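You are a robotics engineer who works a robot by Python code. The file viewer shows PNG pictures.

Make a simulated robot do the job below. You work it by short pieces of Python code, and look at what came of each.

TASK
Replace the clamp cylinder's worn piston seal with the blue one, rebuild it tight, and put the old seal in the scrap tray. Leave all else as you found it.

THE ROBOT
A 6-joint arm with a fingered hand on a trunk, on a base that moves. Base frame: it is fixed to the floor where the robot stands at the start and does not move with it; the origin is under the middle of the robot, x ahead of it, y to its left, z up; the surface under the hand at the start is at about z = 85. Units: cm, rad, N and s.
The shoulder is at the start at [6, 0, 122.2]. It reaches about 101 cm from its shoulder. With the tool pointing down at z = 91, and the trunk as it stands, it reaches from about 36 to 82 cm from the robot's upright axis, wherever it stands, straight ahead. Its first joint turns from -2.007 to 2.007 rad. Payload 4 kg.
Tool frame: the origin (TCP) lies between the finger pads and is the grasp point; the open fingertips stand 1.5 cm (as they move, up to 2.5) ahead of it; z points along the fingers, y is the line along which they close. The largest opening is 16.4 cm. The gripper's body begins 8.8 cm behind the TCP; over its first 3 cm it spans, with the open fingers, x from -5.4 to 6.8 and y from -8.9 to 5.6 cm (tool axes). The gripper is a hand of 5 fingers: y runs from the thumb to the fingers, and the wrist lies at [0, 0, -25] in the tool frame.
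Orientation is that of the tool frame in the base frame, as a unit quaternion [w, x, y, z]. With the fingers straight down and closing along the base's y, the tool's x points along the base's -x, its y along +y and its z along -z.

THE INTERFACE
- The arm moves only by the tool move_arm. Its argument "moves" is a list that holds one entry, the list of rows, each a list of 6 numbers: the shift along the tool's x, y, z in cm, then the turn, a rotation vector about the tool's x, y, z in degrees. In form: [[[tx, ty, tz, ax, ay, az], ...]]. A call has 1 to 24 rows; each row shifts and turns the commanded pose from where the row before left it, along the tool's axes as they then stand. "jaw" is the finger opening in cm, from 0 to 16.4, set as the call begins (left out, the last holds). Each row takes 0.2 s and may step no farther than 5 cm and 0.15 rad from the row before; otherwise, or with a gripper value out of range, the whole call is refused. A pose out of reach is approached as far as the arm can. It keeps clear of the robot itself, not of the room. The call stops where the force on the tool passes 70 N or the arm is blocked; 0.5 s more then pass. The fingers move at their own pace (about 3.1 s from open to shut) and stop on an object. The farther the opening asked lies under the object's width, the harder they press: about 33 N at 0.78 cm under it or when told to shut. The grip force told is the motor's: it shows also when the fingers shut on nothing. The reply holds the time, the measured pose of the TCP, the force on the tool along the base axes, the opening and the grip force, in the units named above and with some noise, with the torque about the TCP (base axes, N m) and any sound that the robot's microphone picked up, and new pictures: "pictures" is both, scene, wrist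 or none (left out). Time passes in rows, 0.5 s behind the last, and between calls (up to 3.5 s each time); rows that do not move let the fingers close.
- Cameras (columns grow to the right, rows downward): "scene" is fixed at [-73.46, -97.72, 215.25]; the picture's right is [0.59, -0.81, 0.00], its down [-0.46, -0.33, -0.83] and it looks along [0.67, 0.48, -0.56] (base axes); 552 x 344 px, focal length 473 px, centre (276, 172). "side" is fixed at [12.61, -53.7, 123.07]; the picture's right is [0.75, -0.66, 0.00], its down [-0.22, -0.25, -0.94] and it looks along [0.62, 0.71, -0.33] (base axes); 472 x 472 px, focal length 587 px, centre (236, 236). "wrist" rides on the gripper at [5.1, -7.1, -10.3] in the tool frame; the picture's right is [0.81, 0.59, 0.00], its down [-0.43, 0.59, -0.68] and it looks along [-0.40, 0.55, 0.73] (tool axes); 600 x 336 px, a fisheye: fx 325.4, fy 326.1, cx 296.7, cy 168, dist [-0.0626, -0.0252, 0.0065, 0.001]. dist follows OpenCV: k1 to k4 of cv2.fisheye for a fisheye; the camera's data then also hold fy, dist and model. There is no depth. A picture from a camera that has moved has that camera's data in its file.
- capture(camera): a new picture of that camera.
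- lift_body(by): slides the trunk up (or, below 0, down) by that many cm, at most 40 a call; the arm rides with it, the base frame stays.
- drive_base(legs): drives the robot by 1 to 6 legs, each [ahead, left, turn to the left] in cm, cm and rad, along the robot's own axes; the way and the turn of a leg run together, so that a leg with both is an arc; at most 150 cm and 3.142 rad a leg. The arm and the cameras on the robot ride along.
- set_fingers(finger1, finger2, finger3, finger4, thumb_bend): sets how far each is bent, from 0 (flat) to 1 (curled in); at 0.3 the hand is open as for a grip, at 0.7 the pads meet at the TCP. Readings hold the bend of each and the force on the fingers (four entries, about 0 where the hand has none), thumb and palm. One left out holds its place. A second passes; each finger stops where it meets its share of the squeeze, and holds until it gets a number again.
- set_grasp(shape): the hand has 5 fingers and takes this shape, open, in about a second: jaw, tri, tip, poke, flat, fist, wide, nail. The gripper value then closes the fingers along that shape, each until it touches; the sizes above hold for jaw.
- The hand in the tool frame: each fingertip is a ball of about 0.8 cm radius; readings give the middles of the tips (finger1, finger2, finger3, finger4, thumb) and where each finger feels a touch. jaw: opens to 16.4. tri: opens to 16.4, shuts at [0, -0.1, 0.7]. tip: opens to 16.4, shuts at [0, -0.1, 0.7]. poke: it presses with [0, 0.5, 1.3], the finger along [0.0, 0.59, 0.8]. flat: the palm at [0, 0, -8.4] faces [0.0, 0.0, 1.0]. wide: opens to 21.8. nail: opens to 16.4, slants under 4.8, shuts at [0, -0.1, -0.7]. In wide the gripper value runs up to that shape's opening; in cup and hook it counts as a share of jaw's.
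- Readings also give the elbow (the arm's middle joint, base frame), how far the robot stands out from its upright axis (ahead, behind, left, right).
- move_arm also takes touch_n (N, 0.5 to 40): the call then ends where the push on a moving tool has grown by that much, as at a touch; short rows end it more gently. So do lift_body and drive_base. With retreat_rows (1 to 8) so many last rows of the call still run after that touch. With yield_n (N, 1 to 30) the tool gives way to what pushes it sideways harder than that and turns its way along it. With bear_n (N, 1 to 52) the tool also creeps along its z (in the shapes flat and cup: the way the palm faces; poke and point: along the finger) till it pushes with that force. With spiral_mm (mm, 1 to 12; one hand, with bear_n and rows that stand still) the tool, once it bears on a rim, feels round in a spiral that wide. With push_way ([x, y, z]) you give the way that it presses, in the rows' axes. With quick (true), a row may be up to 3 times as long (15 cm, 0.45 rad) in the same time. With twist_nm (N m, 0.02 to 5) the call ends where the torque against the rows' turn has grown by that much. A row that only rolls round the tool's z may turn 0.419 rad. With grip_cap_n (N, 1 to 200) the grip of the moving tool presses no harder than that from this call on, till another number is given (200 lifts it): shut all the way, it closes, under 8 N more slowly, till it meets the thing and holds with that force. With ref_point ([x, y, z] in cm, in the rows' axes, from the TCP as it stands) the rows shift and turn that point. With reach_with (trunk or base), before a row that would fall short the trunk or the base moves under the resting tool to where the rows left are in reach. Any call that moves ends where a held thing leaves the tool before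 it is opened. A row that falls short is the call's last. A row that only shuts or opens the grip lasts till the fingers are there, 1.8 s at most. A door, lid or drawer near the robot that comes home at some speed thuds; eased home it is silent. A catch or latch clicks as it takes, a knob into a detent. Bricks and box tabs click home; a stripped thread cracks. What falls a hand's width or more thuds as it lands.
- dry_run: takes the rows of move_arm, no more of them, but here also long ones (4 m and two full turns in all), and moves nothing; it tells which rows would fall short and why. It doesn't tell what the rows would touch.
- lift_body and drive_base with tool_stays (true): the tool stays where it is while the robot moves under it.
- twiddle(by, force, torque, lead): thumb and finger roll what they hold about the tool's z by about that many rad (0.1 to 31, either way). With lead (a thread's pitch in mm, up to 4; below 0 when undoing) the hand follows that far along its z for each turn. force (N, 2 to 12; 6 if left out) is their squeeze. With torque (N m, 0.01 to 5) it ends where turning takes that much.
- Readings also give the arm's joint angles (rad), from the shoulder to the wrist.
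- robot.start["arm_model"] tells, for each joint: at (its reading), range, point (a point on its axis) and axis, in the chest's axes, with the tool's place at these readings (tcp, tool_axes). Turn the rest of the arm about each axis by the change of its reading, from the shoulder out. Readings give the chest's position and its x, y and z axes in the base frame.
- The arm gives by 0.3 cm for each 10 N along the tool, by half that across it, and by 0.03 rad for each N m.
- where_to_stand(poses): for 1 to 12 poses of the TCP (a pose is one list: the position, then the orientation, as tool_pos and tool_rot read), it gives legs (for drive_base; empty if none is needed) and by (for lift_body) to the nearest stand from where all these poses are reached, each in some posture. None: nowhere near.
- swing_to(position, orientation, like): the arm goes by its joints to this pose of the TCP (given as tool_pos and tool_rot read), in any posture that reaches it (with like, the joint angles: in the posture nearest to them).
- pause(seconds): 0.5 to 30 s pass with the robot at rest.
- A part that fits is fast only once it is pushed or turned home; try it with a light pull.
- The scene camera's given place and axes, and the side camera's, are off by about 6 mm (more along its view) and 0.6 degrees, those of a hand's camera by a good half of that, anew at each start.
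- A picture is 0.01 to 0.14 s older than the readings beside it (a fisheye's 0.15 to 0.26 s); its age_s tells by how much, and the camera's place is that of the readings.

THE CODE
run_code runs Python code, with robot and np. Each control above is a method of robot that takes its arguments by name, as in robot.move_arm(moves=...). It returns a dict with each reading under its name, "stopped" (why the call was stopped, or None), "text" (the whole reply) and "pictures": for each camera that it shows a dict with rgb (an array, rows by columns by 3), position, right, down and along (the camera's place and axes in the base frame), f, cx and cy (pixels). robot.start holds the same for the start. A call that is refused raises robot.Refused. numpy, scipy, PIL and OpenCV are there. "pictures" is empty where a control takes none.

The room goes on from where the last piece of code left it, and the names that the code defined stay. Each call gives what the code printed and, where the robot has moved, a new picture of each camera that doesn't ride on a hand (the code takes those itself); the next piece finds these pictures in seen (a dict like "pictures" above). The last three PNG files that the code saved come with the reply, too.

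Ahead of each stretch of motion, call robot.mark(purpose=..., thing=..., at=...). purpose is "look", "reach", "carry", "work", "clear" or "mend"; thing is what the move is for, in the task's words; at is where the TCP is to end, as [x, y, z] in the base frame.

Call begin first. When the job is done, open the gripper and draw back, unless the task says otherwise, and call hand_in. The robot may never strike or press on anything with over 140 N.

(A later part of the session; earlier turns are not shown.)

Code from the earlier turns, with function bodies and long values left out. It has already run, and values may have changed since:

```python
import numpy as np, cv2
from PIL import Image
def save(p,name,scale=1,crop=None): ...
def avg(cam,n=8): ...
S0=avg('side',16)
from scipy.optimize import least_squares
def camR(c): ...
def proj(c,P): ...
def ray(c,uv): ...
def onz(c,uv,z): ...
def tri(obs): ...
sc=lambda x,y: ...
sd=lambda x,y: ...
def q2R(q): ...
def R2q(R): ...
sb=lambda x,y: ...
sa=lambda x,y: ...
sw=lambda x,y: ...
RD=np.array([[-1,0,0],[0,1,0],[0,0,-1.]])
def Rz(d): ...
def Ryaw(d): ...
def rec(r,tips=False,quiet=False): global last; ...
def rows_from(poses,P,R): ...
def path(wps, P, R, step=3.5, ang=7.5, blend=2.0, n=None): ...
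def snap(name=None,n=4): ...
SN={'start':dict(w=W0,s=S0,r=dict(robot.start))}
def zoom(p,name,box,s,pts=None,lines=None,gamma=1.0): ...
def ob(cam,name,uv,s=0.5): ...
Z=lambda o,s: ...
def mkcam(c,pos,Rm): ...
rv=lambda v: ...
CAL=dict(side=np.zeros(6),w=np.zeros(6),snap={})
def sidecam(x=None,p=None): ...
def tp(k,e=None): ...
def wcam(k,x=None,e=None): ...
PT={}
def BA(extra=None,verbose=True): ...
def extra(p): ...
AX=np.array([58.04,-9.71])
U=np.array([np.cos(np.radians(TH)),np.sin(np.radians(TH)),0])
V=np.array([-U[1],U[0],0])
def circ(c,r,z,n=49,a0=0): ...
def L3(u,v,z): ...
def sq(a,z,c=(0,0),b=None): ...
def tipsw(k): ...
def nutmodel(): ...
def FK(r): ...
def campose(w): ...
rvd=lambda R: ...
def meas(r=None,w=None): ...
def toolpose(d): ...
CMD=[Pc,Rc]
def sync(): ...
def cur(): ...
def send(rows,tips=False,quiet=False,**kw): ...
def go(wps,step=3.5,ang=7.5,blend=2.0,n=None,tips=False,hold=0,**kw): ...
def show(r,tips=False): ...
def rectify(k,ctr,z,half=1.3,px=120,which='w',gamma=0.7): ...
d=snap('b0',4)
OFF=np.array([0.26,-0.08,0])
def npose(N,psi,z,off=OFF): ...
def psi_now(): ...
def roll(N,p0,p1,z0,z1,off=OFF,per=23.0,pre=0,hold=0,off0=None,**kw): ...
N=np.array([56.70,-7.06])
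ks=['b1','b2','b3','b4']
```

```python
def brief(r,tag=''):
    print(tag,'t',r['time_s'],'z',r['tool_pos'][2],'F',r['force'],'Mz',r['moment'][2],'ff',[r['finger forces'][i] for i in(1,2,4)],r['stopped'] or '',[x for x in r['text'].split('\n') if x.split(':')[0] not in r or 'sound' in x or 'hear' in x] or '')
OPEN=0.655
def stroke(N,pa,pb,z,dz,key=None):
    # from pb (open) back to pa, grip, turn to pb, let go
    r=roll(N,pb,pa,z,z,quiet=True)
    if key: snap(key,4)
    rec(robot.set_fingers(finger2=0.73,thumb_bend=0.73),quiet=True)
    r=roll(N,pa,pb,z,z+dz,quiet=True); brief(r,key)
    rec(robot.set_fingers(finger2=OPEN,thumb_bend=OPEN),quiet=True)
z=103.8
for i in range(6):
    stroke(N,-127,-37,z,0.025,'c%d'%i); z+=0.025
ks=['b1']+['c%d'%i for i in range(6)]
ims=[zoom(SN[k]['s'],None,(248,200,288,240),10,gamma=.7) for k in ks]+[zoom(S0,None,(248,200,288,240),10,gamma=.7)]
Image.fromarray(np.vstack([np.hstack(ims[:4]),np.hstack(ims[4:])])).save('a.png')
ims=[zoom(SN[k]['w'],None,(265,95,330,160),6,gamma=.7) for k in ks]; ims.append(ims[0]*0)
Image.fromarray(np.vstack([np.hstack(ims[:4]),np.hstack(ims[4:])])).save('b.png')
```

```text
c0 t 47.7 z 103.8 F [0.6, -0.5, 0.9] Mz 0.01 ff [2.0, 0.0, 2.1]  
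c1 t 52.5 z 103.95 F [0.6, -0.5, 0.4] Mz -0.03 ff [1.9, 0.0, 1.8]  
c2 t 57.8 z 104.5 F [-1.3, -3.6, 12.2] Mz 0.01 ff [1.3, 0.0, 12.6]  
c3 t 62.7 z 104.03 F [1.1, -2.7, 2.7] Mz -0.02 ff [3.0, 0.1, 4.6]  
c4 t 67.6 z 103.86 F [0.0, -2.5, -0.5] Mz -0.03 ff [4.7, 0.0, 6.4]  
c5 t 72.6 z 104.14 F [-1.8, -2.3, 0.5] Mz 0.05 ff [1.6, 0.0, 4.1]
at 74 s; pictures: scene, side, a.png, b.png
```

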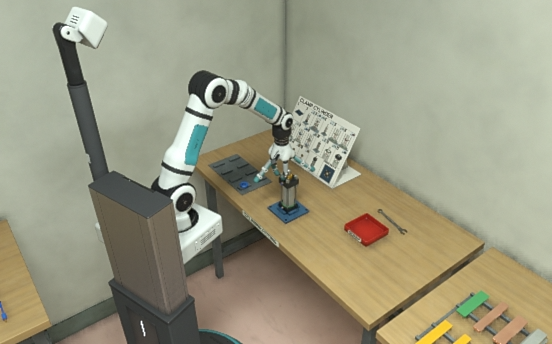

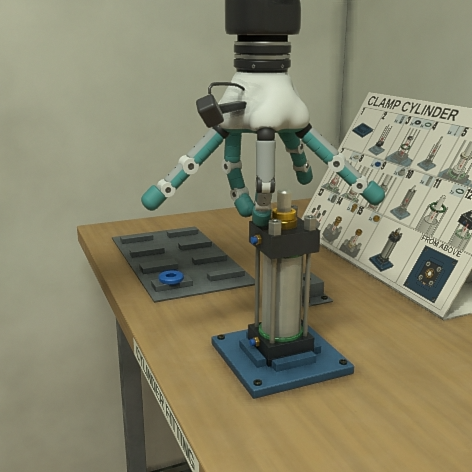

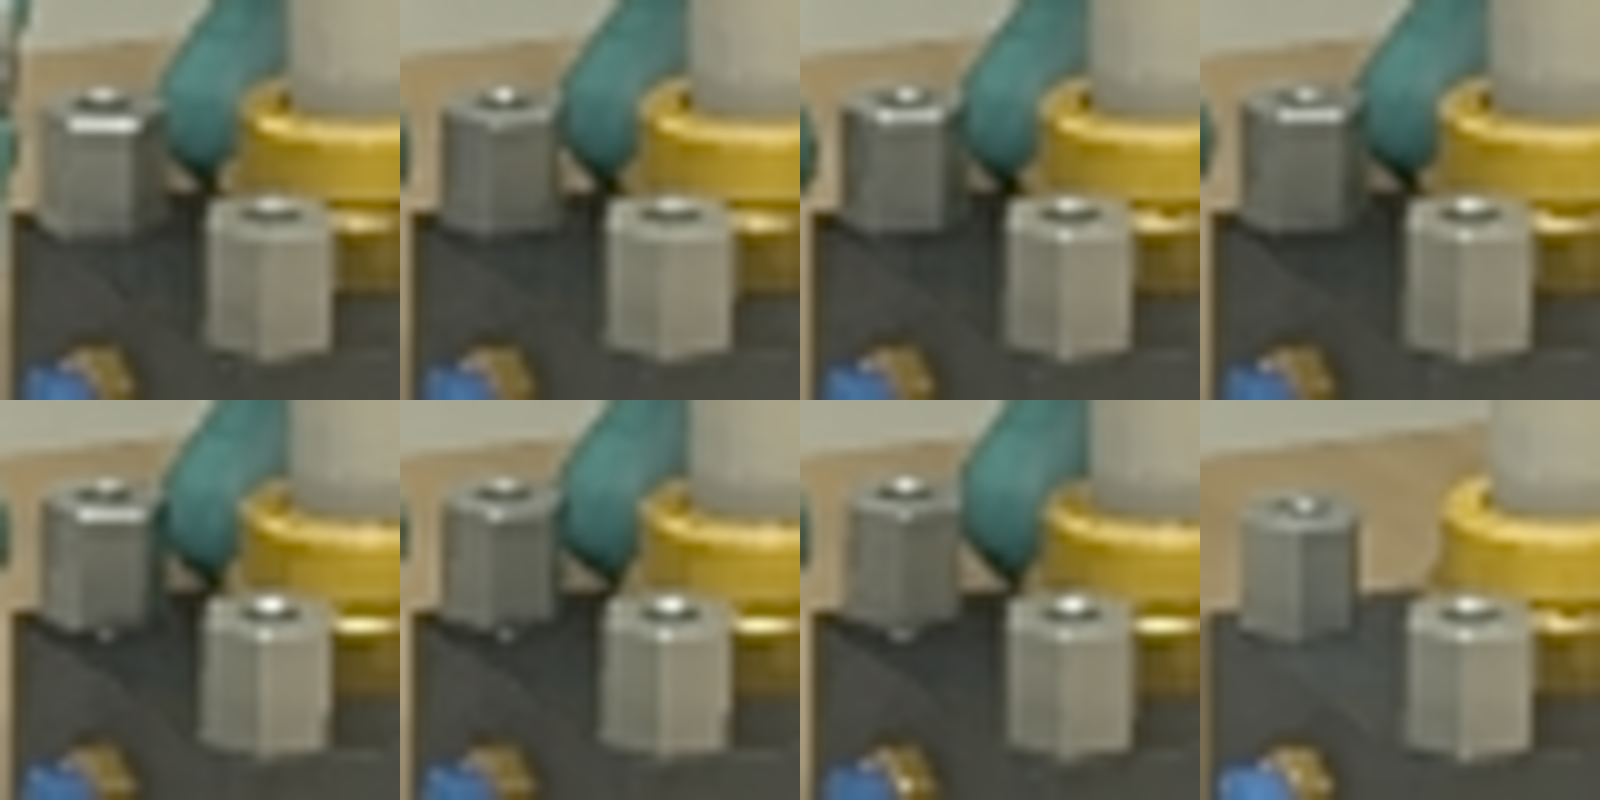

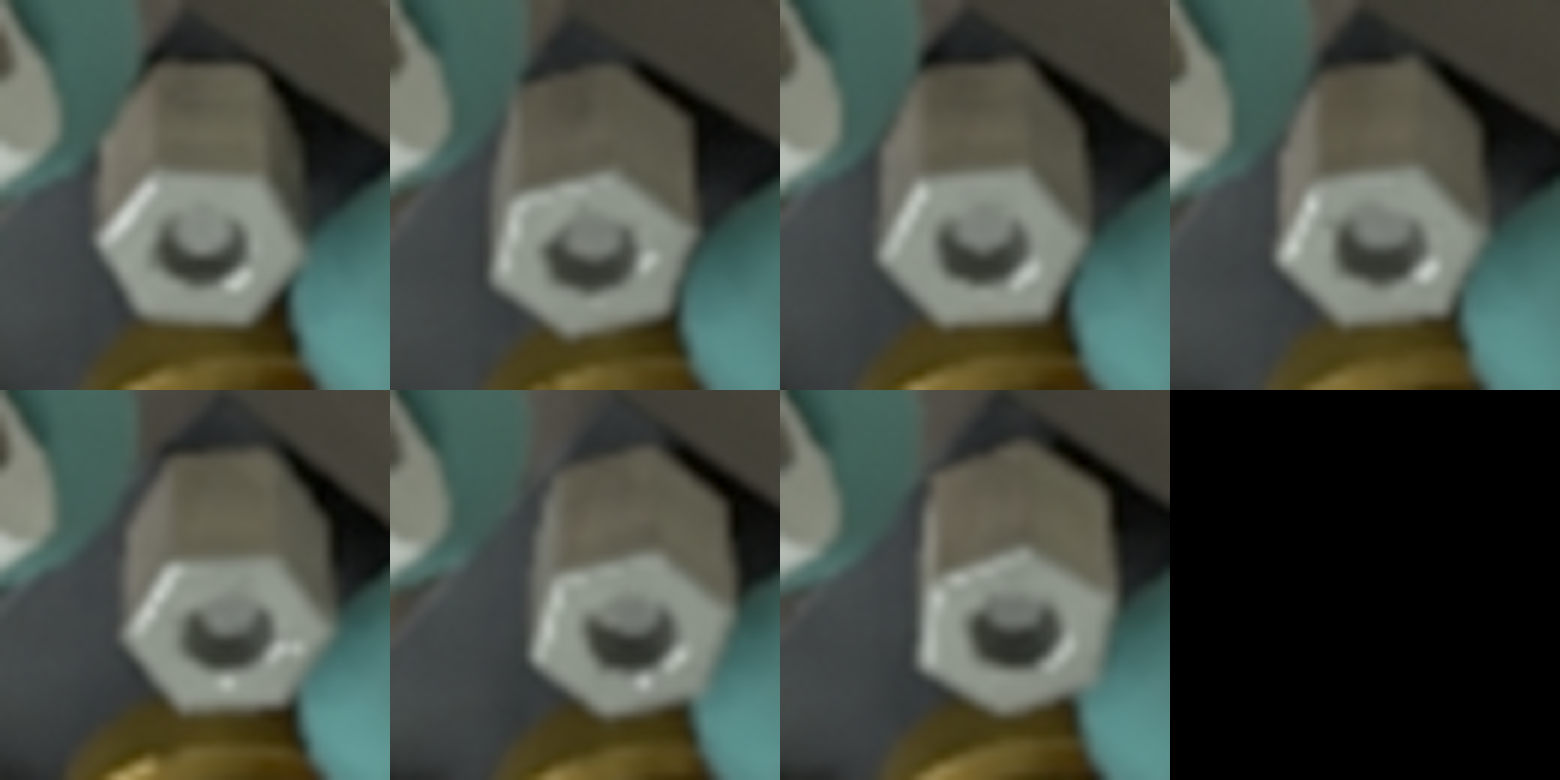

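```python
print(CMD[0],meas()[0])
z=104.0
roll(N,-37,-122,103.95,z,grip_cap_n=18)
snap('d0',4); print(CMD[0],tp('d0')[0])
rec(robot.set_fingers(finger2=0.78,thumb_bend=0.78),True)
snap('d1',3)
roll(N,-122,-44,z,z+0.03,hold=2,tips=True)
snap('d2',3)
send([[0,0,-0.25,0,0,0],[0]*6,[0]*6,[0]*6],tips=True)
snap('d3',3)
ks=['d0','d1','d2','d3']
Image.fromarray(np.hstack([zoom(SN[k]['w'],None,(245,80,345,200),4,gamma=.7) for k in ks])).save('a.png')
Image.fromarray(np.hstack([zoom(SN[k]['s'],None,(238,180,318,250),5,gamma=.8) for k in ks])).save('b.png')
```

```text
[ 56.96  -7.15 103.95] [ 56.88  -7.16 104.11]
t 75.2 P [ 56.58  -7.56 104.11] rv [   0.14    0.14 -122.26] F [-0.5, 1.0, -0.3] M [0.01, 0.0, -0.01] w 10.51 g 0.0 ff [0.0, 0.0, 0.1, 0.0, 0.1, 0.0] STOP: None
[ 56.63  -7.32 104.  ] [ 56.6   -7.37 104.15]
t 76.2 P [ 56.63  -7.28 104.12] rv [   0.14    0.14 -121.95] F [-2.1, 1.8, 0.9] M [-0.02, 0.06, -0.02] w 10.75 g 9.9 ff [0.0, 8.9, 0.1, 0.1, 11.0, 0.0] STOP: None
   tips [[11.71, -3.87, -1.5], [0.89, 1.49, 0.6], [-6.74, 9.25, -0.83], [-11.12, -3.61, -1.01], [0.11, -0.67, 0.63]] bend [0.0, 0.65, 0.1, 0.05, 0.7] j [0.147, 0.419, 0.0, 1.869, 0.003, 0.852, 0.408]
   extra {'mean force': [-0.73, 0.7, 0.37], 'touch': [None, [0.53, 1.07, 0.64], None, None, [0.28, -0.19, 0.54]]}
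t 77.5 P [ 56.91  -7.32 103.98] rv [  0.12  -0.12 -43.69] F [1.3, -2.6, 0.8] M [-0.04, -0.02, 0.01] w 10.75 g 9.1 ff [0.0, 8.1, 0.0, 0.0, 10.1, 0.1] STOP: None
   tips [[11.71, -3.87, -1.5], [0.71, 1.58, 0.56], [-6.74, 9.25, -0.83], [-11.12, -3.61, -1.01], [0.0, -0.67, 0.49]] bend [0.0, 0.66, 0.1, 0.05, 0.7] j [0.145, 0.422, 0.0, 1.861, 0.003, 0.852, -0.955]
   extra {'mean force': [-0.06, -2.19, 0.56], 'touch': [None, [0.49, 1.1, 0.62], None, None, [0.16, -0.21, 0.59]]}
t 78.4 P [ 56.7   -7.35 104.15] rv [  0.23   0.12 -43.79] F [1.2, -3.0, -3.5] M [-0.05, -0.01, 0.0] w 10.75 g 8.2 ff [0.1, 7.8, 0.1, 0.0, 9.6, 0.1] STOP: None
   tips [[11.71, -3.87, -1.5], [0.71, 1.58, 0.56], [-6.74, 9.25, -0.83], [-11.12, -3.61, -1.01], [-0.08, -0.69, 0.63]] bend [0.0, 0.66, 0.1, 0.05, 0.7] j [0.147, 0.421, 0.0, 1.864, 0.002, 0.853, -0.953]
   extra {'mean force': [0.77, -2.22, -3.49], 'touch': [None, [0.52, 1.11, 0.6], None, None, [0.2, -0.18, 0.62]]}
at 78 s; pictures: scene, side, a.png, b.png
```

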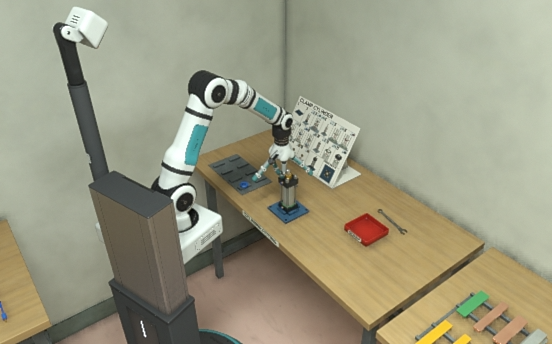

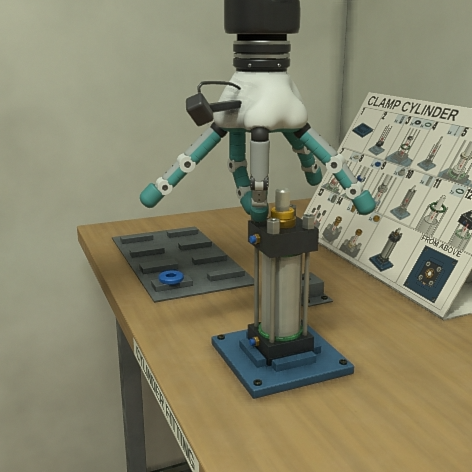

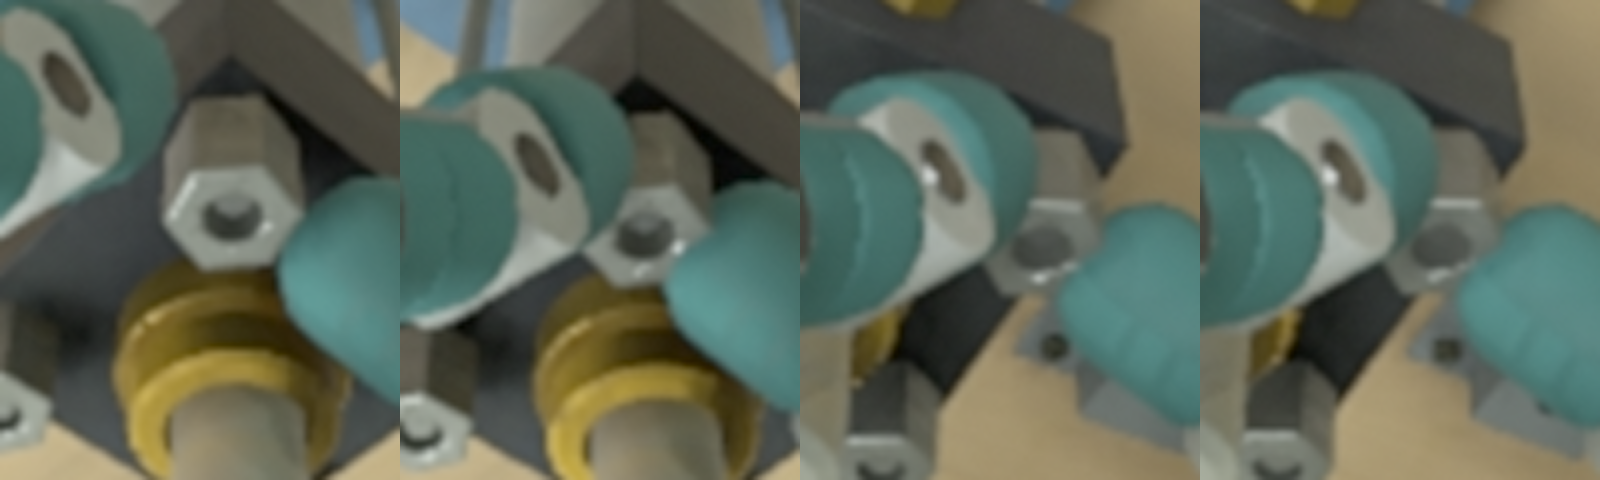

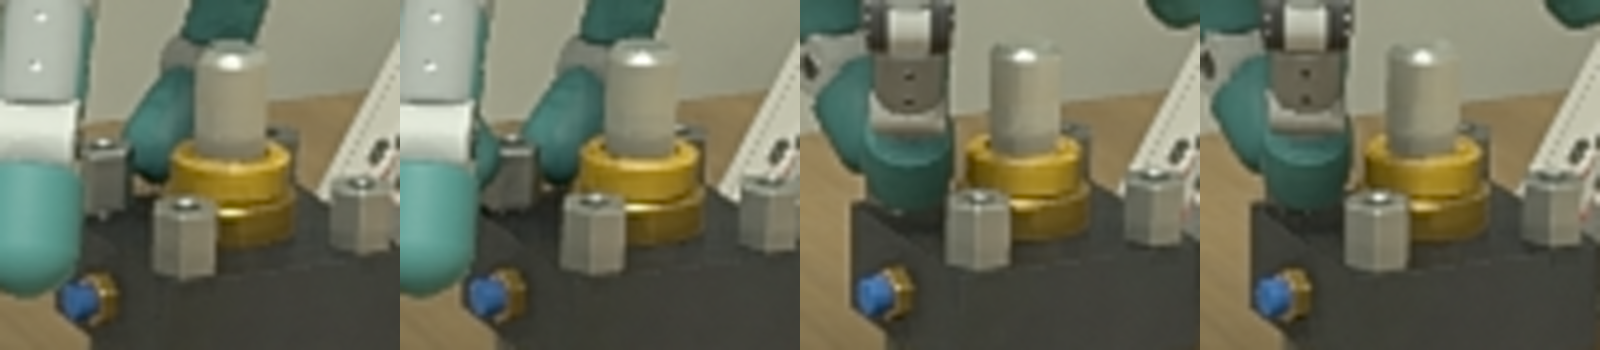

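```python
robot.mark(purpose='clear',thing='left tie-rod nut',at=[56.9,-7.2,104.1])
rec(robot.set_fingers(finger2=0.615,thumb_bend=0.615),True)
c=wcam('start'); RIB={}
ribs={'A':[(750,262),(975,180),(1008,270),(790,350)],'B':[(878,515),(1093,445),(1128,525),(920,592)],'C':[(1003,745),(1203,695),(1218,735),(1025,790)],'D':[(1102,928),(1290,885),(1303,920),(1122,958)],'F':[(608,628),(780,565),(805,607),(632,668)],'G':[(738,822),(900,775),(922,810),(760,852)],'H':[(850,985),(1005,950),(1026,978),(872,1015)]}
def uv(p): d=np.array([p[0]-AX[0],p[1]-AX[1],0]); return np.array([d@U,d@V])
for k,v in ribs.items():
    q=np.array([onz(c,sw(*p),86.4) for p in v]); RIB[k]=q.mean(0); print(k,q.mean(0),uv(q.mean(0)),[uv(p) for p in q])
for k in('matFL','matBL','matBR','seal','stH','tabC','chBR'): print(k,PT[k],uv(PT[k]))
M=[]
for k in ribs:
    u0=uv(RIB[k]); M+=[sq(3,86.4,u0,1.3 if k in'AB' else .8)]
zoom(S0,'a.png',(105,215,265,310),9,lines=[proj(sidecam(),m) for m in M],gamma=.8);
```

```text
t 79.7 P [ 56.89  -7.23 104.46] rv [  0.23   0.   -43.79] F [0.1, -0.2, 0.9] M [-0.05, -0.01, 0.01] w 10.43 g 0.1 ff [0.0, 0.1, 0.0, 0.0, 0.0, 0.1] STOP: None
   tips [[11.71, -3.87, -1.5], [1.53, 2.18, 0.59], [-6.74, 9.25, -0.83], [-11.12, -3.61, -1.01], [0.01, -2.7, 0.7]] bend [0.0, 0.61, 0.1, 0.05, 0.61] j [0.147, 0.419, 0.0, 1.861, 0.003, 0.859, -0.953]
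   extra {'mean force': [0.32, -0.42, -0.52]}
A [60.13 15.74 86.4 ] [-5.88 24.85] [array([-3.06, 23.55]), array([-8.82, 23.72]), array([-8.68, 26.08]), array([-2.95, 26.04])]
B [62.36 22.83 86.4 ] [-5.95 32.28] [array([-3.02, 31.06]), array([-8.86, 31.06]), array([-8.85, 33.46]), array([-3.05, 33.55])]
C [64.68 29.91 86.4 ] [-5.93 39.73] [array([-3.07, 38.9 ]), array([-8.86, 39.02]), array([-8.79, 40.42]), array([-3.  , 40.58])]
D [66.91 36.91 86.4 ] [-5.98 47.08] [array([-3.  , 46.35]), array([-8.94, 46.36]), array([-8.87, 47.87]), array([-3.09, 47.75])]
F [70.84 19.98 86.4 ] [ 3.  32.2] [array([ 5.87, 31.47]), array([ 0.13, 31.49]), array([ 0.1 , 32.91]), array([ 5.91, 32.92])]
G [73.11 27.06 86.4 ] [ 2.97 39.63] [array([ 5.79, 38.98]), array([ 0.19, 38.95]), array([ 0.17, 40.33]), array([ 5.74, 40.26])]
H [75.45 34.1  86.4 ] [ 3.02 47.05] [array([ 5.85, 46.33]), array([ 0.25, 46.34]), array([ 0.15, 47.7 ]), array([ 5.84, 47.84])]
matFL [55.2  13.19 85.39] [-9.78 20.9 ]
matBL [64.51 41.97 85.39] [-9.81 51.15]
matBR [80.43 36.64 85.4 ] [ 6.97 51.  ]
seal [59.96 15.77 87.48] [-6.05 24.83]
stH [74.08  0.72 87.7 ] [12.03 14.87]
tabC [63.02 53.35 85.19] [-14.75  61.51]
chBR [ 82.25 -17.44  85.45] [25.41  0.13]
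at 80 s; pictures: scene, side, a.png
```

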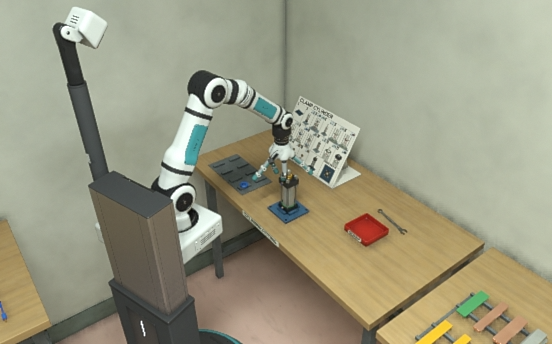

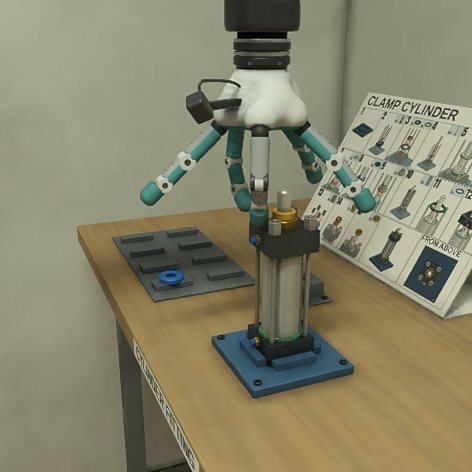

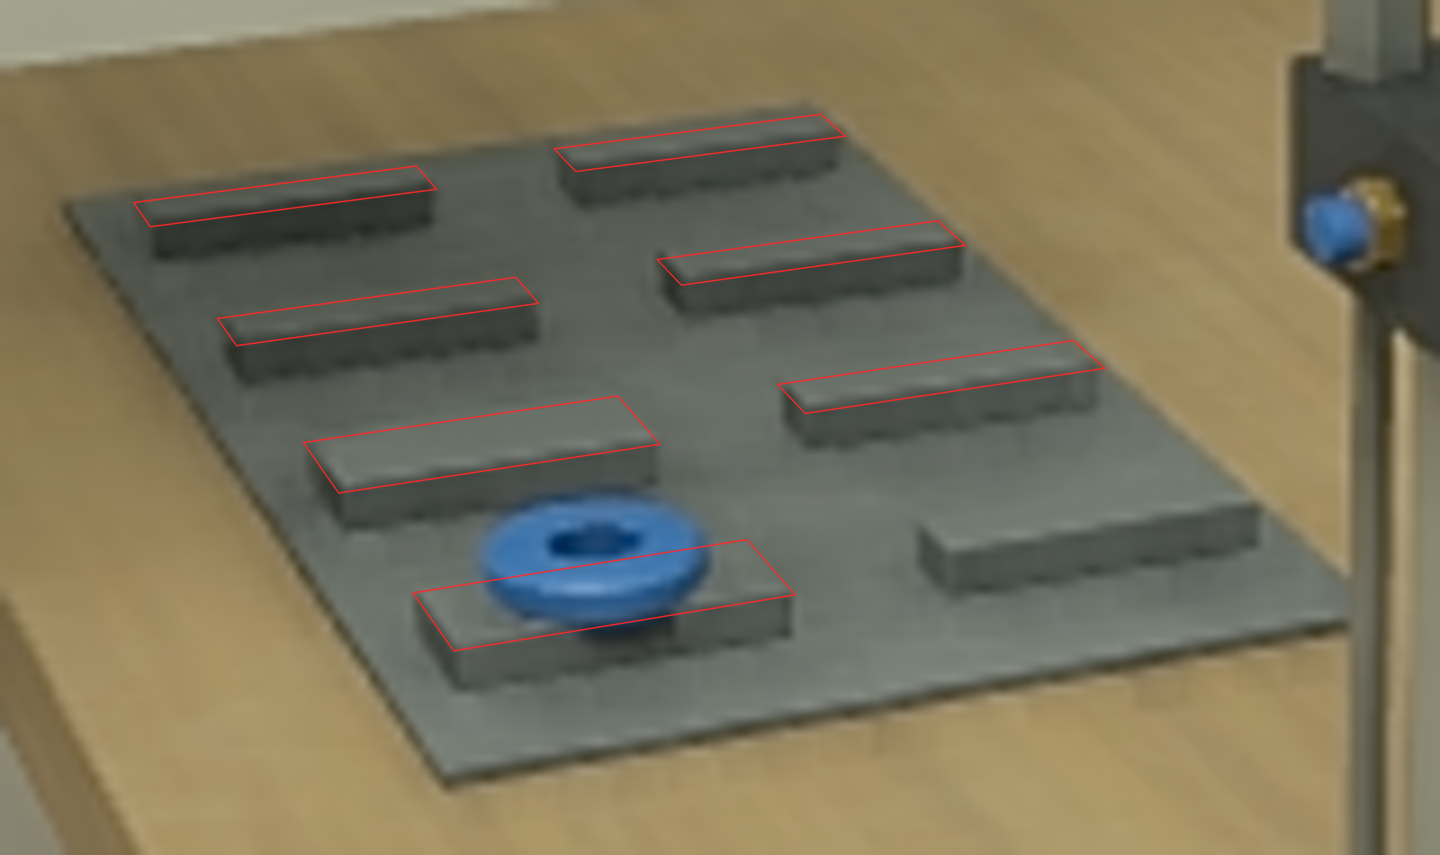

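```python
CMD[0][2]+=0.15
def chord(rho): return np.array([np.cos(np.radians(-18)),np.sin(np.radians(-18)),0])*rho*np.cos(np.radians(72))
G=np.array([58.10,-9.72]); OG=chord(2.15)
robot.mark(purpose='reach',thing='gland and wiper',at=[58.7,-9.9,103.7])
P,R=cur(); Pg,Rg=npose(G,-36,106.0,OG)
go([(P+[0,0,1.7],None),(Pg,Rg)],step=1.3,blend=0.6,tips=True)
d=snap('g0',6); print(CMD[0],tp('g0')[0])
def gmodel(c=None):
    c=G if c is None else c
    return [circ(c,0.8,106.1),circ(c,1.33,104.0),circ(c,1.5,103.1),circ(c,1.5,102.2)]+nutmodel()[1:]
zoom(d['w'],'a.png',(190,30,410,240),5,lines=[proj(wcam('g0'),m) for m in gmodel()],pts=proj(wcam('g0'),tipsw('g0')),gamma=.7)
zoom(d['s'],'b.png',(235,160,335,260),9,lines=[proj(sidecam(),m) for m in gmodel()],pts=proj(sidecam(),tipsw('g0')),gamma=.8);
```

```text
t 81.1 P [ 58.68 -10.05 105.68] rv [  0.47  -0.12 -35.89] F [-0.5, 0.0, 0.4] M [0.0, 0.0, -0.05] w 10.43 g 0.1 ff [0.0, 0.1, 0.0, 0.0, 0.0, 0.1] STOP: None
   tips [[11.71, -3.87, -1.5], [1.53, 2.18, 0.59], [-6.74, 9.25, -0.83], [-11.12, -3.61, -1.01], [0.01, -2.7, 0.7]] bend [0.0, 0.61, 0.1, 0.05, 0.61] j [0.194, 0.447, 0.0, 1.775, 0.012, 0.918, -1.147]
[ 58.73  -9.93 106.  ] [ 58.53  -9.93 105.79]
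at 81 s; pictures: scene, side, a.png, b.png
```

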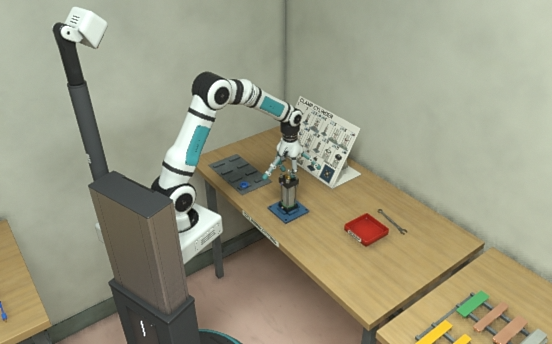

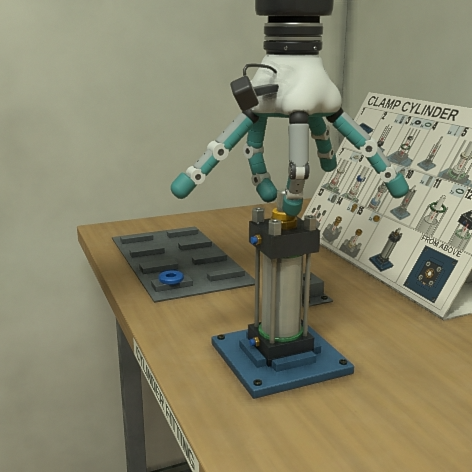

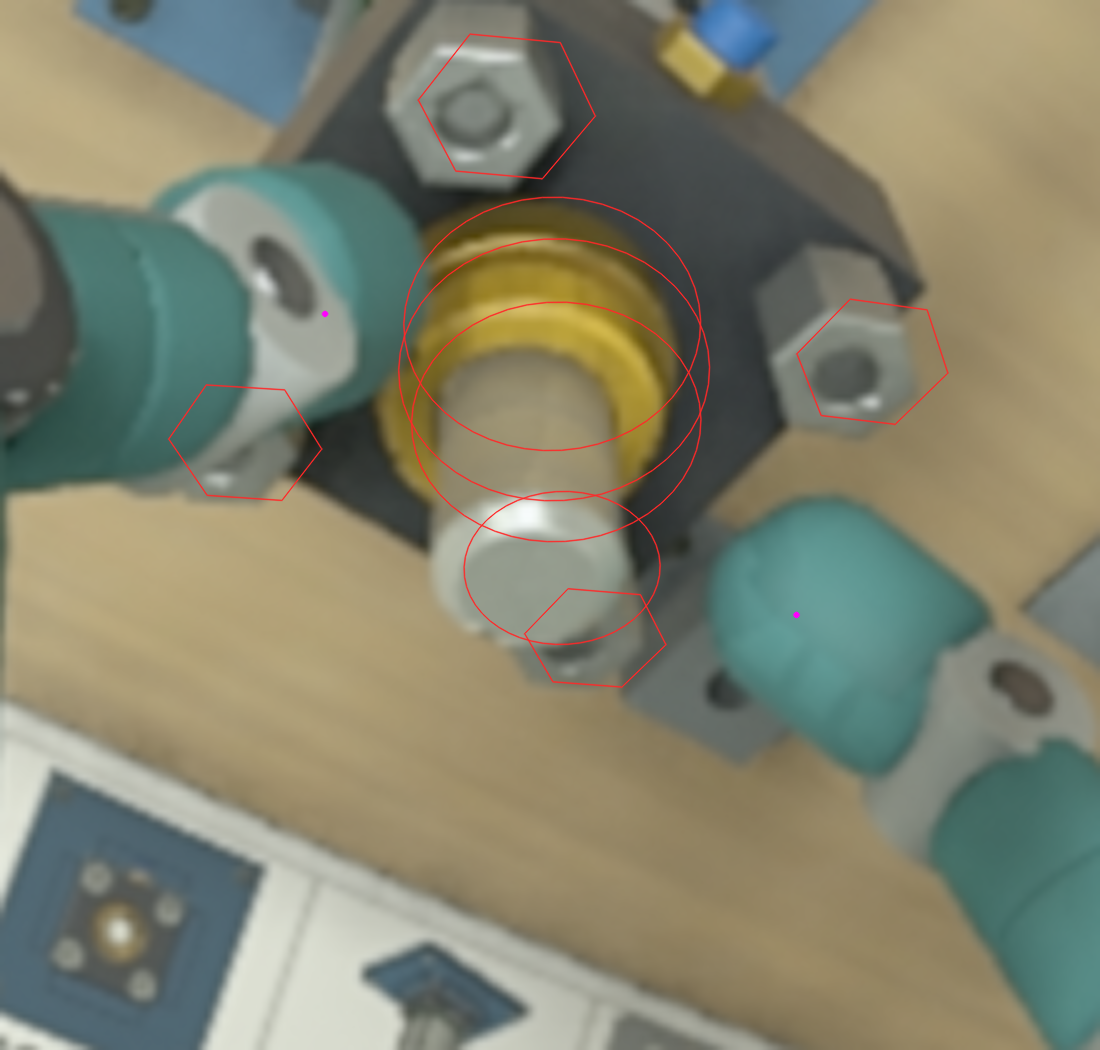

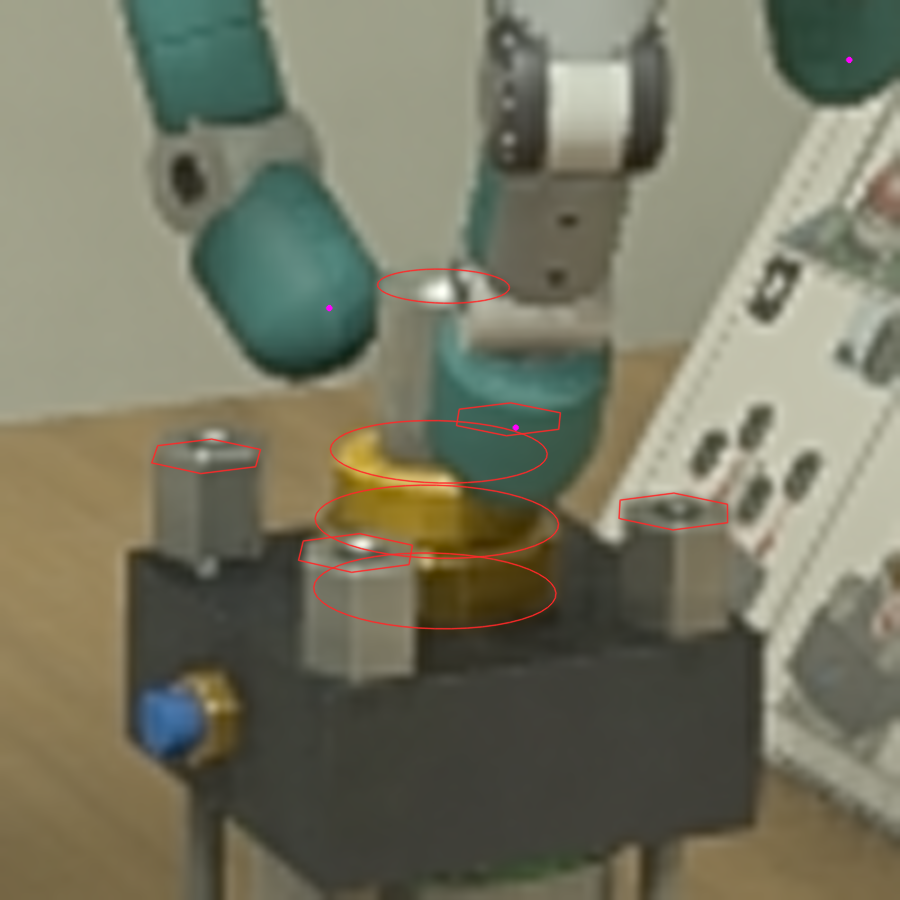

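```python
CMD[0][2]-=0.15
def locate(k,pairs,fixz=None):
    # tool position from picked pixels of known points
    def f(t):
        c=wcam(k,e=np.r_[t,0,0,0]); return np.r_[np.concatenate([proj(c,p)[0]-u for p,u in pairs]),t[2]/0.08]
    s=least_squares(f,np.zeros(3)); P=tp(k,np.r_[s.x,0,0,0])[0]
    print('locate',k,P,'shift',s.x,'res',np.abs(s.fun).max().round(2),'vs CMD',P-CMD[0]); CAL['snap'][k]=np.r_[s.x,0,0,0]; return P
h=Z((190,30),5)
Pv=locate('g0',[(PT['nF'],h(473,115)),(PT['rod'],h(527,585)),(PT['nB'],h(570,655)),(PT['nL']+[0,0,.27],h(845,371))])
print('gland in tool',tp('g0')[1].T@(np.r_[G,103]-Pv),OG)
Pg,Rg=npose(G,-36,103.5,OG)
corr=np.r_[(CMD[0]-Pv)[:2]*0.8,0]; print(corr)
go([(Pg+corr+[0,0,1.2],Rg),(Pg+corr,Rg)],step=0.35,blend=.3,touch_n=2.5,tips=True,grip_cap_n=10)
d=snap('g1',4); print(CMD[0],tp('g1')[0])
zoom(d['w'],'a.png',(190,60,410,240),5,lines=[proj(wcam('g1'),m) for m in gmodel()],pts=proj(wcam('g1'),tipsw('g1')),gamma=.7);
```

```text
locate g0 [ 58.41  -9.66 105.8 ] shift [-0.12  0.27  0.01] res 2.55 vs CMD [-0.32  0.26 -0.05]
gland in tool [ 0.21 -0.26  2.8 ] [ 0.63 -0.21  0.  ]
[ 0.26 -0.21  0.  ]
t 82.9 P [ 58.77 -10.16 103.74] rv [  0.58   0.   -35.89] F [-0.4, -0.2, 0.1] M [-0.02, 0.06, 0.02] w 10.5 g 0.0 ff [0.0, 0.1, 0.0, 0.1, 0.1, 0.0] STOP: None
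   tips [[11.7, -3.73, -1.6], [1.53, 2.18, 0.59], [-6.74, 9.25, -0.83], [-11.12, -3.61, -1.01], [0.01, -2.7, 0.7]] bend [0.0, 0.61, 0.1, 0.05, 0.61] j [0.195, 0.487, 0.0, 1.773, 0.01, 0.878, -1.147]
[ 58.99 -10.14 103.5 ] [ 58.78 -10.08 103.69]
at 83 s; pictures: scene, side, a.png
```

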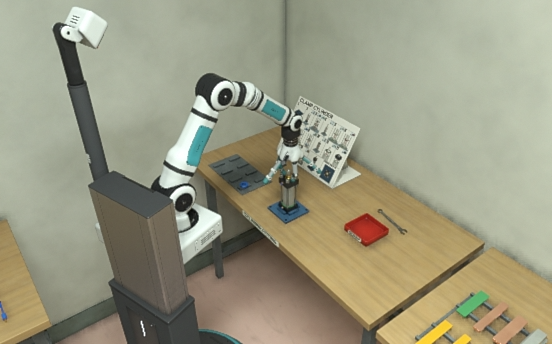

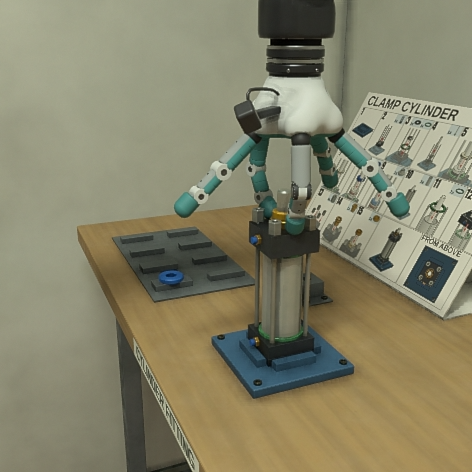

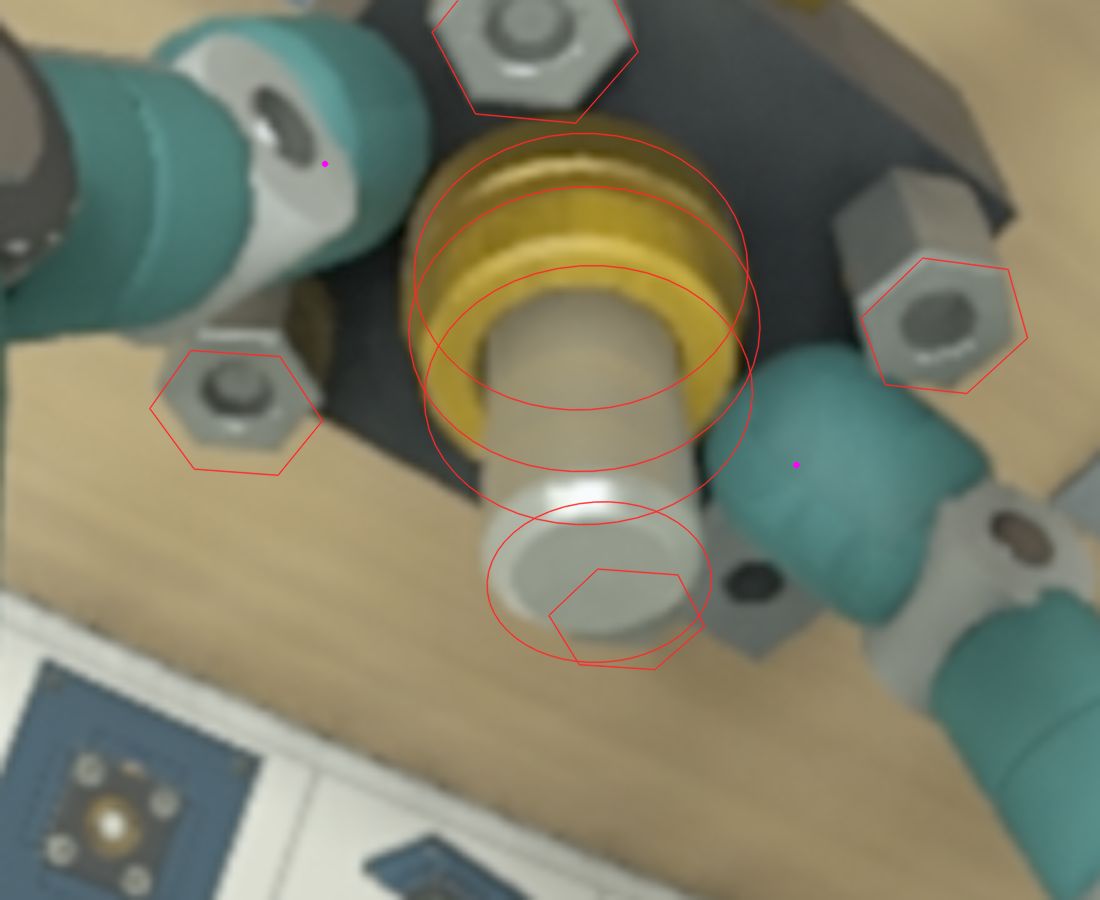

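```python
h=Z((190,60),5)
Pv=locate('g1',[(PT['nF'],h(528,25)),(PT['rod'],h(594,578)),(PT['nR'],h(237,390)),(PT['nL']+[0,0,.27],h(938,318))])
print('gland in tool',tp('g1')[1].T@(np.r_[G,103]-Pv),OG)
Pg,Rg=npose(G,-36,103.5,OG); dxy=(Pg-Pv)[:2]; print(dxy)
go([(CMD[0]+np.r_[dxy,-0.35],None)],n=3,hold=2,touch_n=2.0)
print(CMD[0],meas()[0])
rec(robot.set_fingers(finger2=0.70,thumb_bend=0.69),True)
d=snap('g2',4)
a=zoom(d['w'],None,(220,70,380,220),5,gamma=.7); b=zoom(d['s'],None,(245,180,325,255),10,gamma=.7)
Image.fromarray(np.hstack([a,b])).save('a.png')
```

```text
locate g1 [ 58.87  -9.99 103.86] shift [0.09 0.08 0.17] res 2.1 vs CMD [-0.12  0.14  0.36]
gland in tool [ 0.78 -0.24  0.85] [ 0.63 -0.21  0.  ]
[-0.14  0.07]
t 84.4 P [ 58.68 -10.23 103.69] rv [ -0.12   0.   -35.89] F [-0.8, 0.2, 5.8] M [-0.05, 0.1, 0.0] w 10.49 g 0.0 ff [0.1, 0.1, 0.0, 0.0, 0.0, 0.0] STOP: None
   extra {'mean force': [-0.92, -1.33, 9.6]}
[ 58.85 -10.07 103.15] [ 58.65 -10.06 103.72]
t 85.7 P [ 58.76 -10.37 103.91] rv [  0.47  -0.23 -35.75] F [2.0, -2.5, 4.7] M [0.17, 0.16, 0.01] w 10.68 g 0.4 ff [0.0, 0.2, 0.1, 0.1, 0.2, 0.1] STOP: None
   tips [[11.7, -3.73, -1.6], [1.41, 1.84, 0.79], [-6.74, 9.25, -0.83], [-11.12, -3.61, -1.01], [-0.02, -1.62, 0.81]] bend [0.0, 0.62, 0.1, 0.05, 0.67] j [0.195, 0.485, 0.0, 1.773, 0.007, 0.876, -1.145]
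   extra {'mean force': [-0.25, -0.98, 11.11], 'touch': [None, None, None, None, [0.18, -1.16, 0.9]]}
at 88 s; pictures: scene, side, a.png
```

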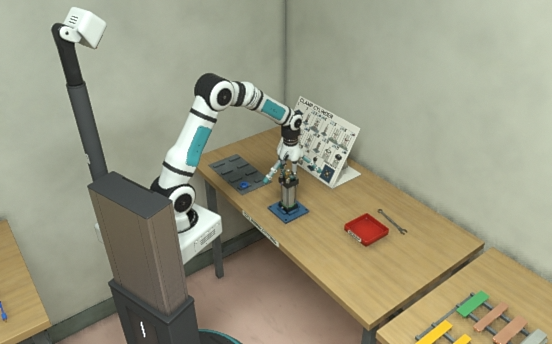

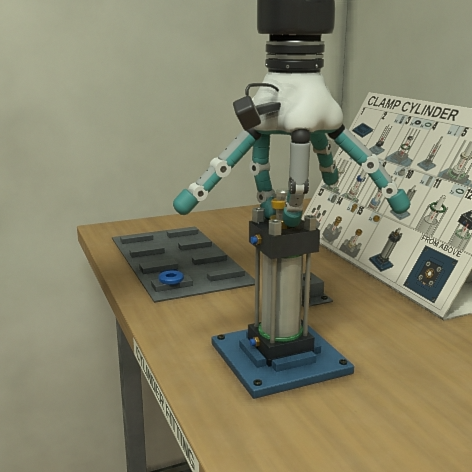

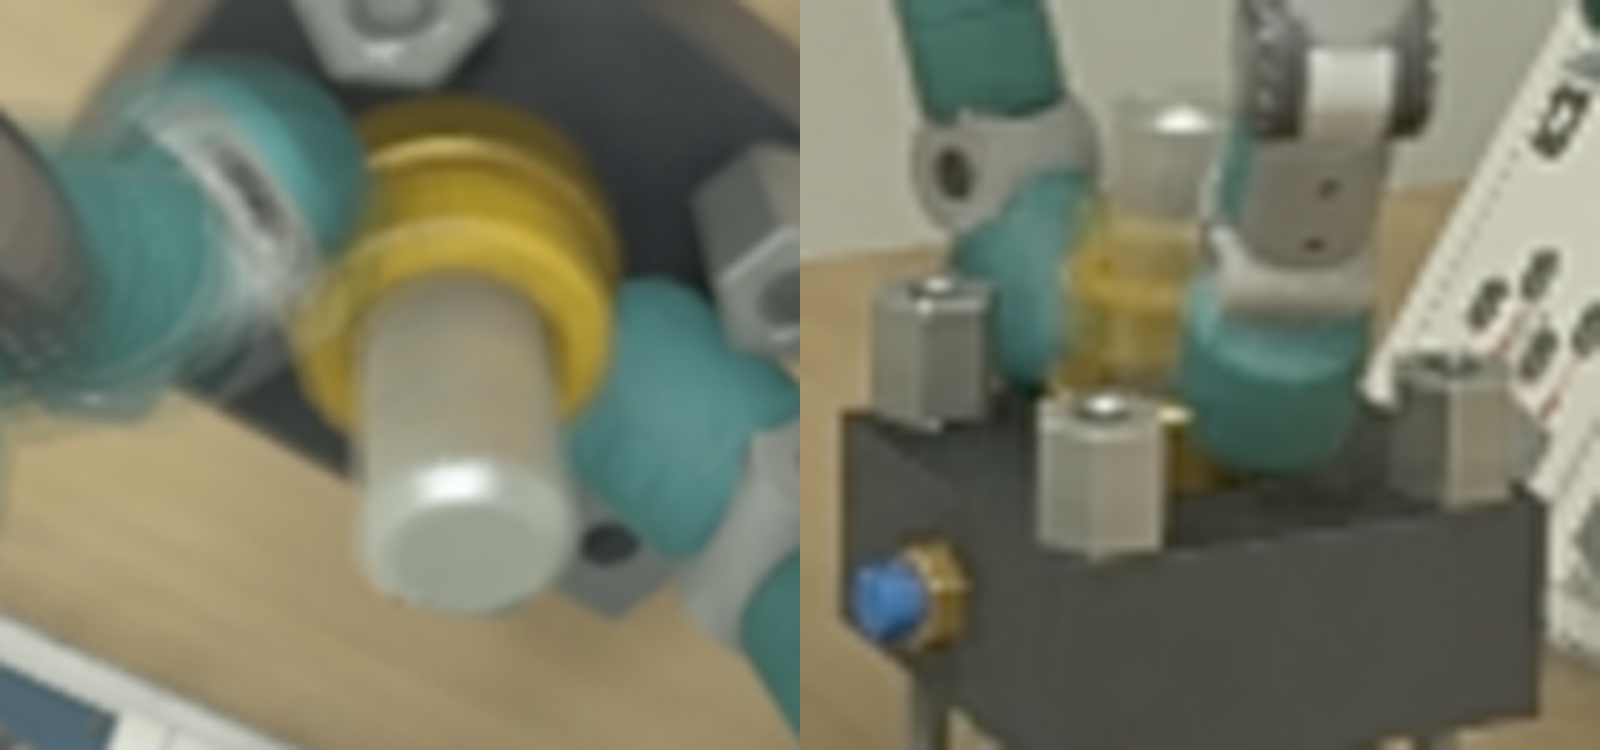

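```python
rec(robot.pause(seconds=0.5),True)
d=snap('g3',4)
a=zoom(d['w'],None,(220,70,380,220),5,gamma=.7); b=zoom(d['s'],None,(245,180,325,255),10,gamma=.7)
Image.fromarray(np.hstack([a,b])).save('a.png')
```

```text
t 91.8 P [ 58.65 -10.32 104.2 ] rv [  0.    -0.12 -35.89] F [-2.8, -1.7, 21.6] M [-0.08, 0.14, -0.02] w 10.75 g 14.4 ff [0.0, 6.2, 0.0, 0.0, 23.3, 0.0] STOP: None
   tips [[11.82, -3.83, -1.65], [1.39, 1.7, 1.1], [-6.74, 9.25, -0.83], [-11.12, -3.61, -1.01], [0.0, -0.96, 0.57]] bend [0.0, 0.61, 0.1, 0.05, 0.68] j [0.194, 0.482, 0.0, 1.772, 0.002, 0.887, -1.14]
   extra {'mean force': [-3.04, -2.05, 21.51], 'touch': [None, [1.27, 1.47, 1.26], None, None, [0.12, -0.97, 1.24]]}
at 92 s; pictures: scene, side, a.png
```

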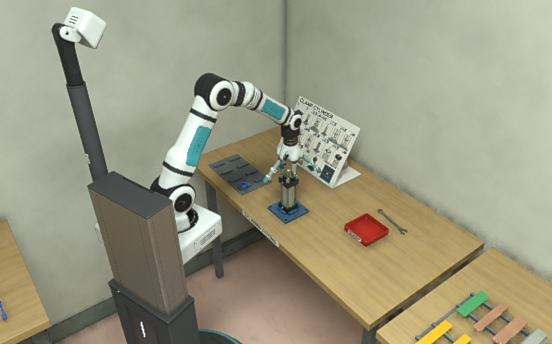

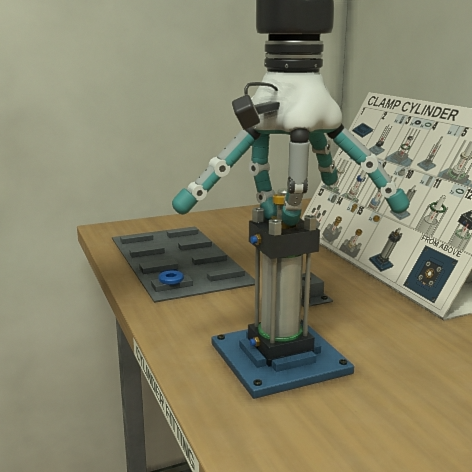

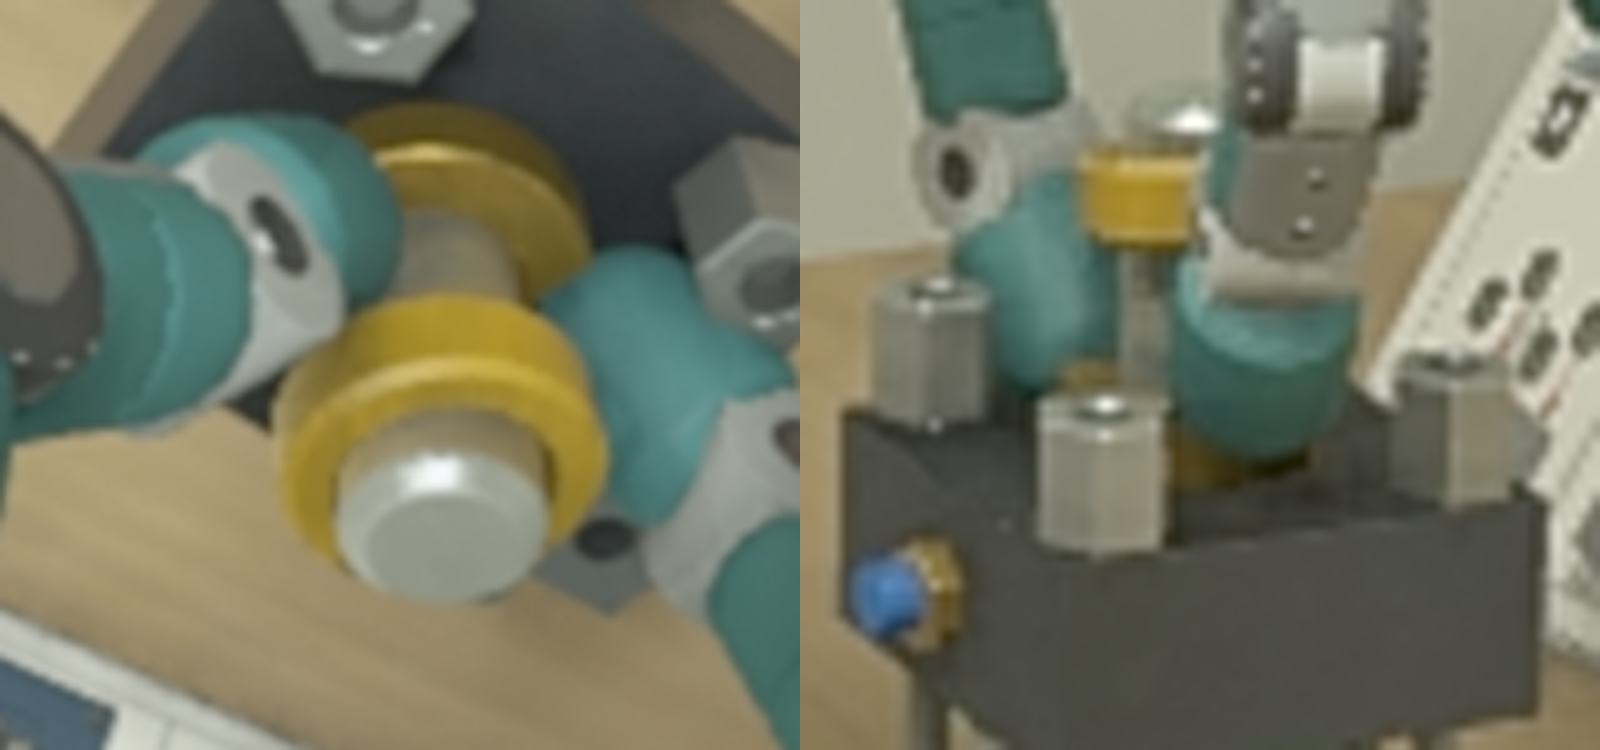

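```python
robot.mark(purpose='mend',thing='wiper',at=[58.7,-10.0,104.2])
go([(CMD[0]+[0,0,0.85],None)],n=3,hold=1,tips=True,grip_cap_n=7)
rec(robot.set_fingers(finger2=0.62,thumb_bend=0.62),True)
robot.capture(camera='side'); robot.capture(camera='side')
rec(robot.pause(seconds=0.5),True)
d=snap('g4',4); print(CMD[0],tp('g4')[0])
a=zoom(d['w'],None,(200,50,410,220),5,gamma=.7,lines=[proj(wcam('g4'),m) for m in gmodel()]); b=zoom(d['s'],None,(245,175,325,260),10,gamma=.7)
Image.fromarray(np.hstack([a,b])).save('a.png')
```

```text
t 92.7 P [ 58.72 -10.13 104.29] rv [  0.12   0.   -35.89] F [-1.7, -0.4, 7.7] M [-0.08, 0.07, 0.04] w 10.74 g 6.7 ff [0.0, 2.1, 0.0, 0.0, 10.2, 0.0] STOP: None
   tips [[11.82, -3.83, -1.65], [1.35, 1.63, 1.0], [-6.74, 9.25, -0.83], [-11.12, -3.61, -1.01], [-0.02, -1.12, 0.66]] bend [0.0, 0.62, 0.1, 0.05, 0.69] j [0.194, 0.478, 0.0, 1.772, 0.003, 0.892, -1.141]
   extra {'touch': [None, [1.27, 1.4, 1.29], None, None, [0.14, -1.1, 1.27]]}
t 94.0 P [ 58.69 -10.2  104.12] rv [  0.23   0.   -35.89] F [0.0, 0.7, -0.3] M [-0.02, 0.02, -0.03] w 10.59 g 0.1 ff [0.1, 0.0, 0.0, 0.0, 0.1, 0.0] STOP: None
   tips [[11.82, -3.83, -1.65], [1.55, 2.28, 1.0], [-6.74, 9.25, -0.83], [-11.12, -3.61, -1.01], [-0.03, -1.66, 0.45]] bend [0.0, 0.59, 0.1, 0.05, 0.64] j [0.194, 0.478, 0.0, 1.775, 0.007, 0.885, -1.143]
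   extra {'mean force': [-0.74, -0.18, 3.67]}
t 94.8 P [ 58.71 -10.2  104.15] rv [  0.23  -0.12 -35.89] F [0.4, 0.4, 0.1] M [0.0, 0.0, -0.01] w 10.56 g 0.1 ff [0.0, 0.1, 0.0, 0.0, 0.0, 0.1] STOP: None
   tips [[11.82, -3.83, -1.65], [1.59, 2.21, 0.89], [-6.74, 9.25, -0.83], [-11.12, -3.61, -1.01], [0.02, -2.42, 0.66]] bend [0.0, 0.59, 0.1, 0.05, 0.62] j [0.194, 0.478, 0.0, 1.775, 0.007, 0.885, -1.143]
   extra {'mean force': [-0.1, 0.0, 0.16]}
[ 58.85 -10.07 104.  ] [ 58.66 -10.04 104.1 ]
at 95 s; pictures: scene, side, a.png
```

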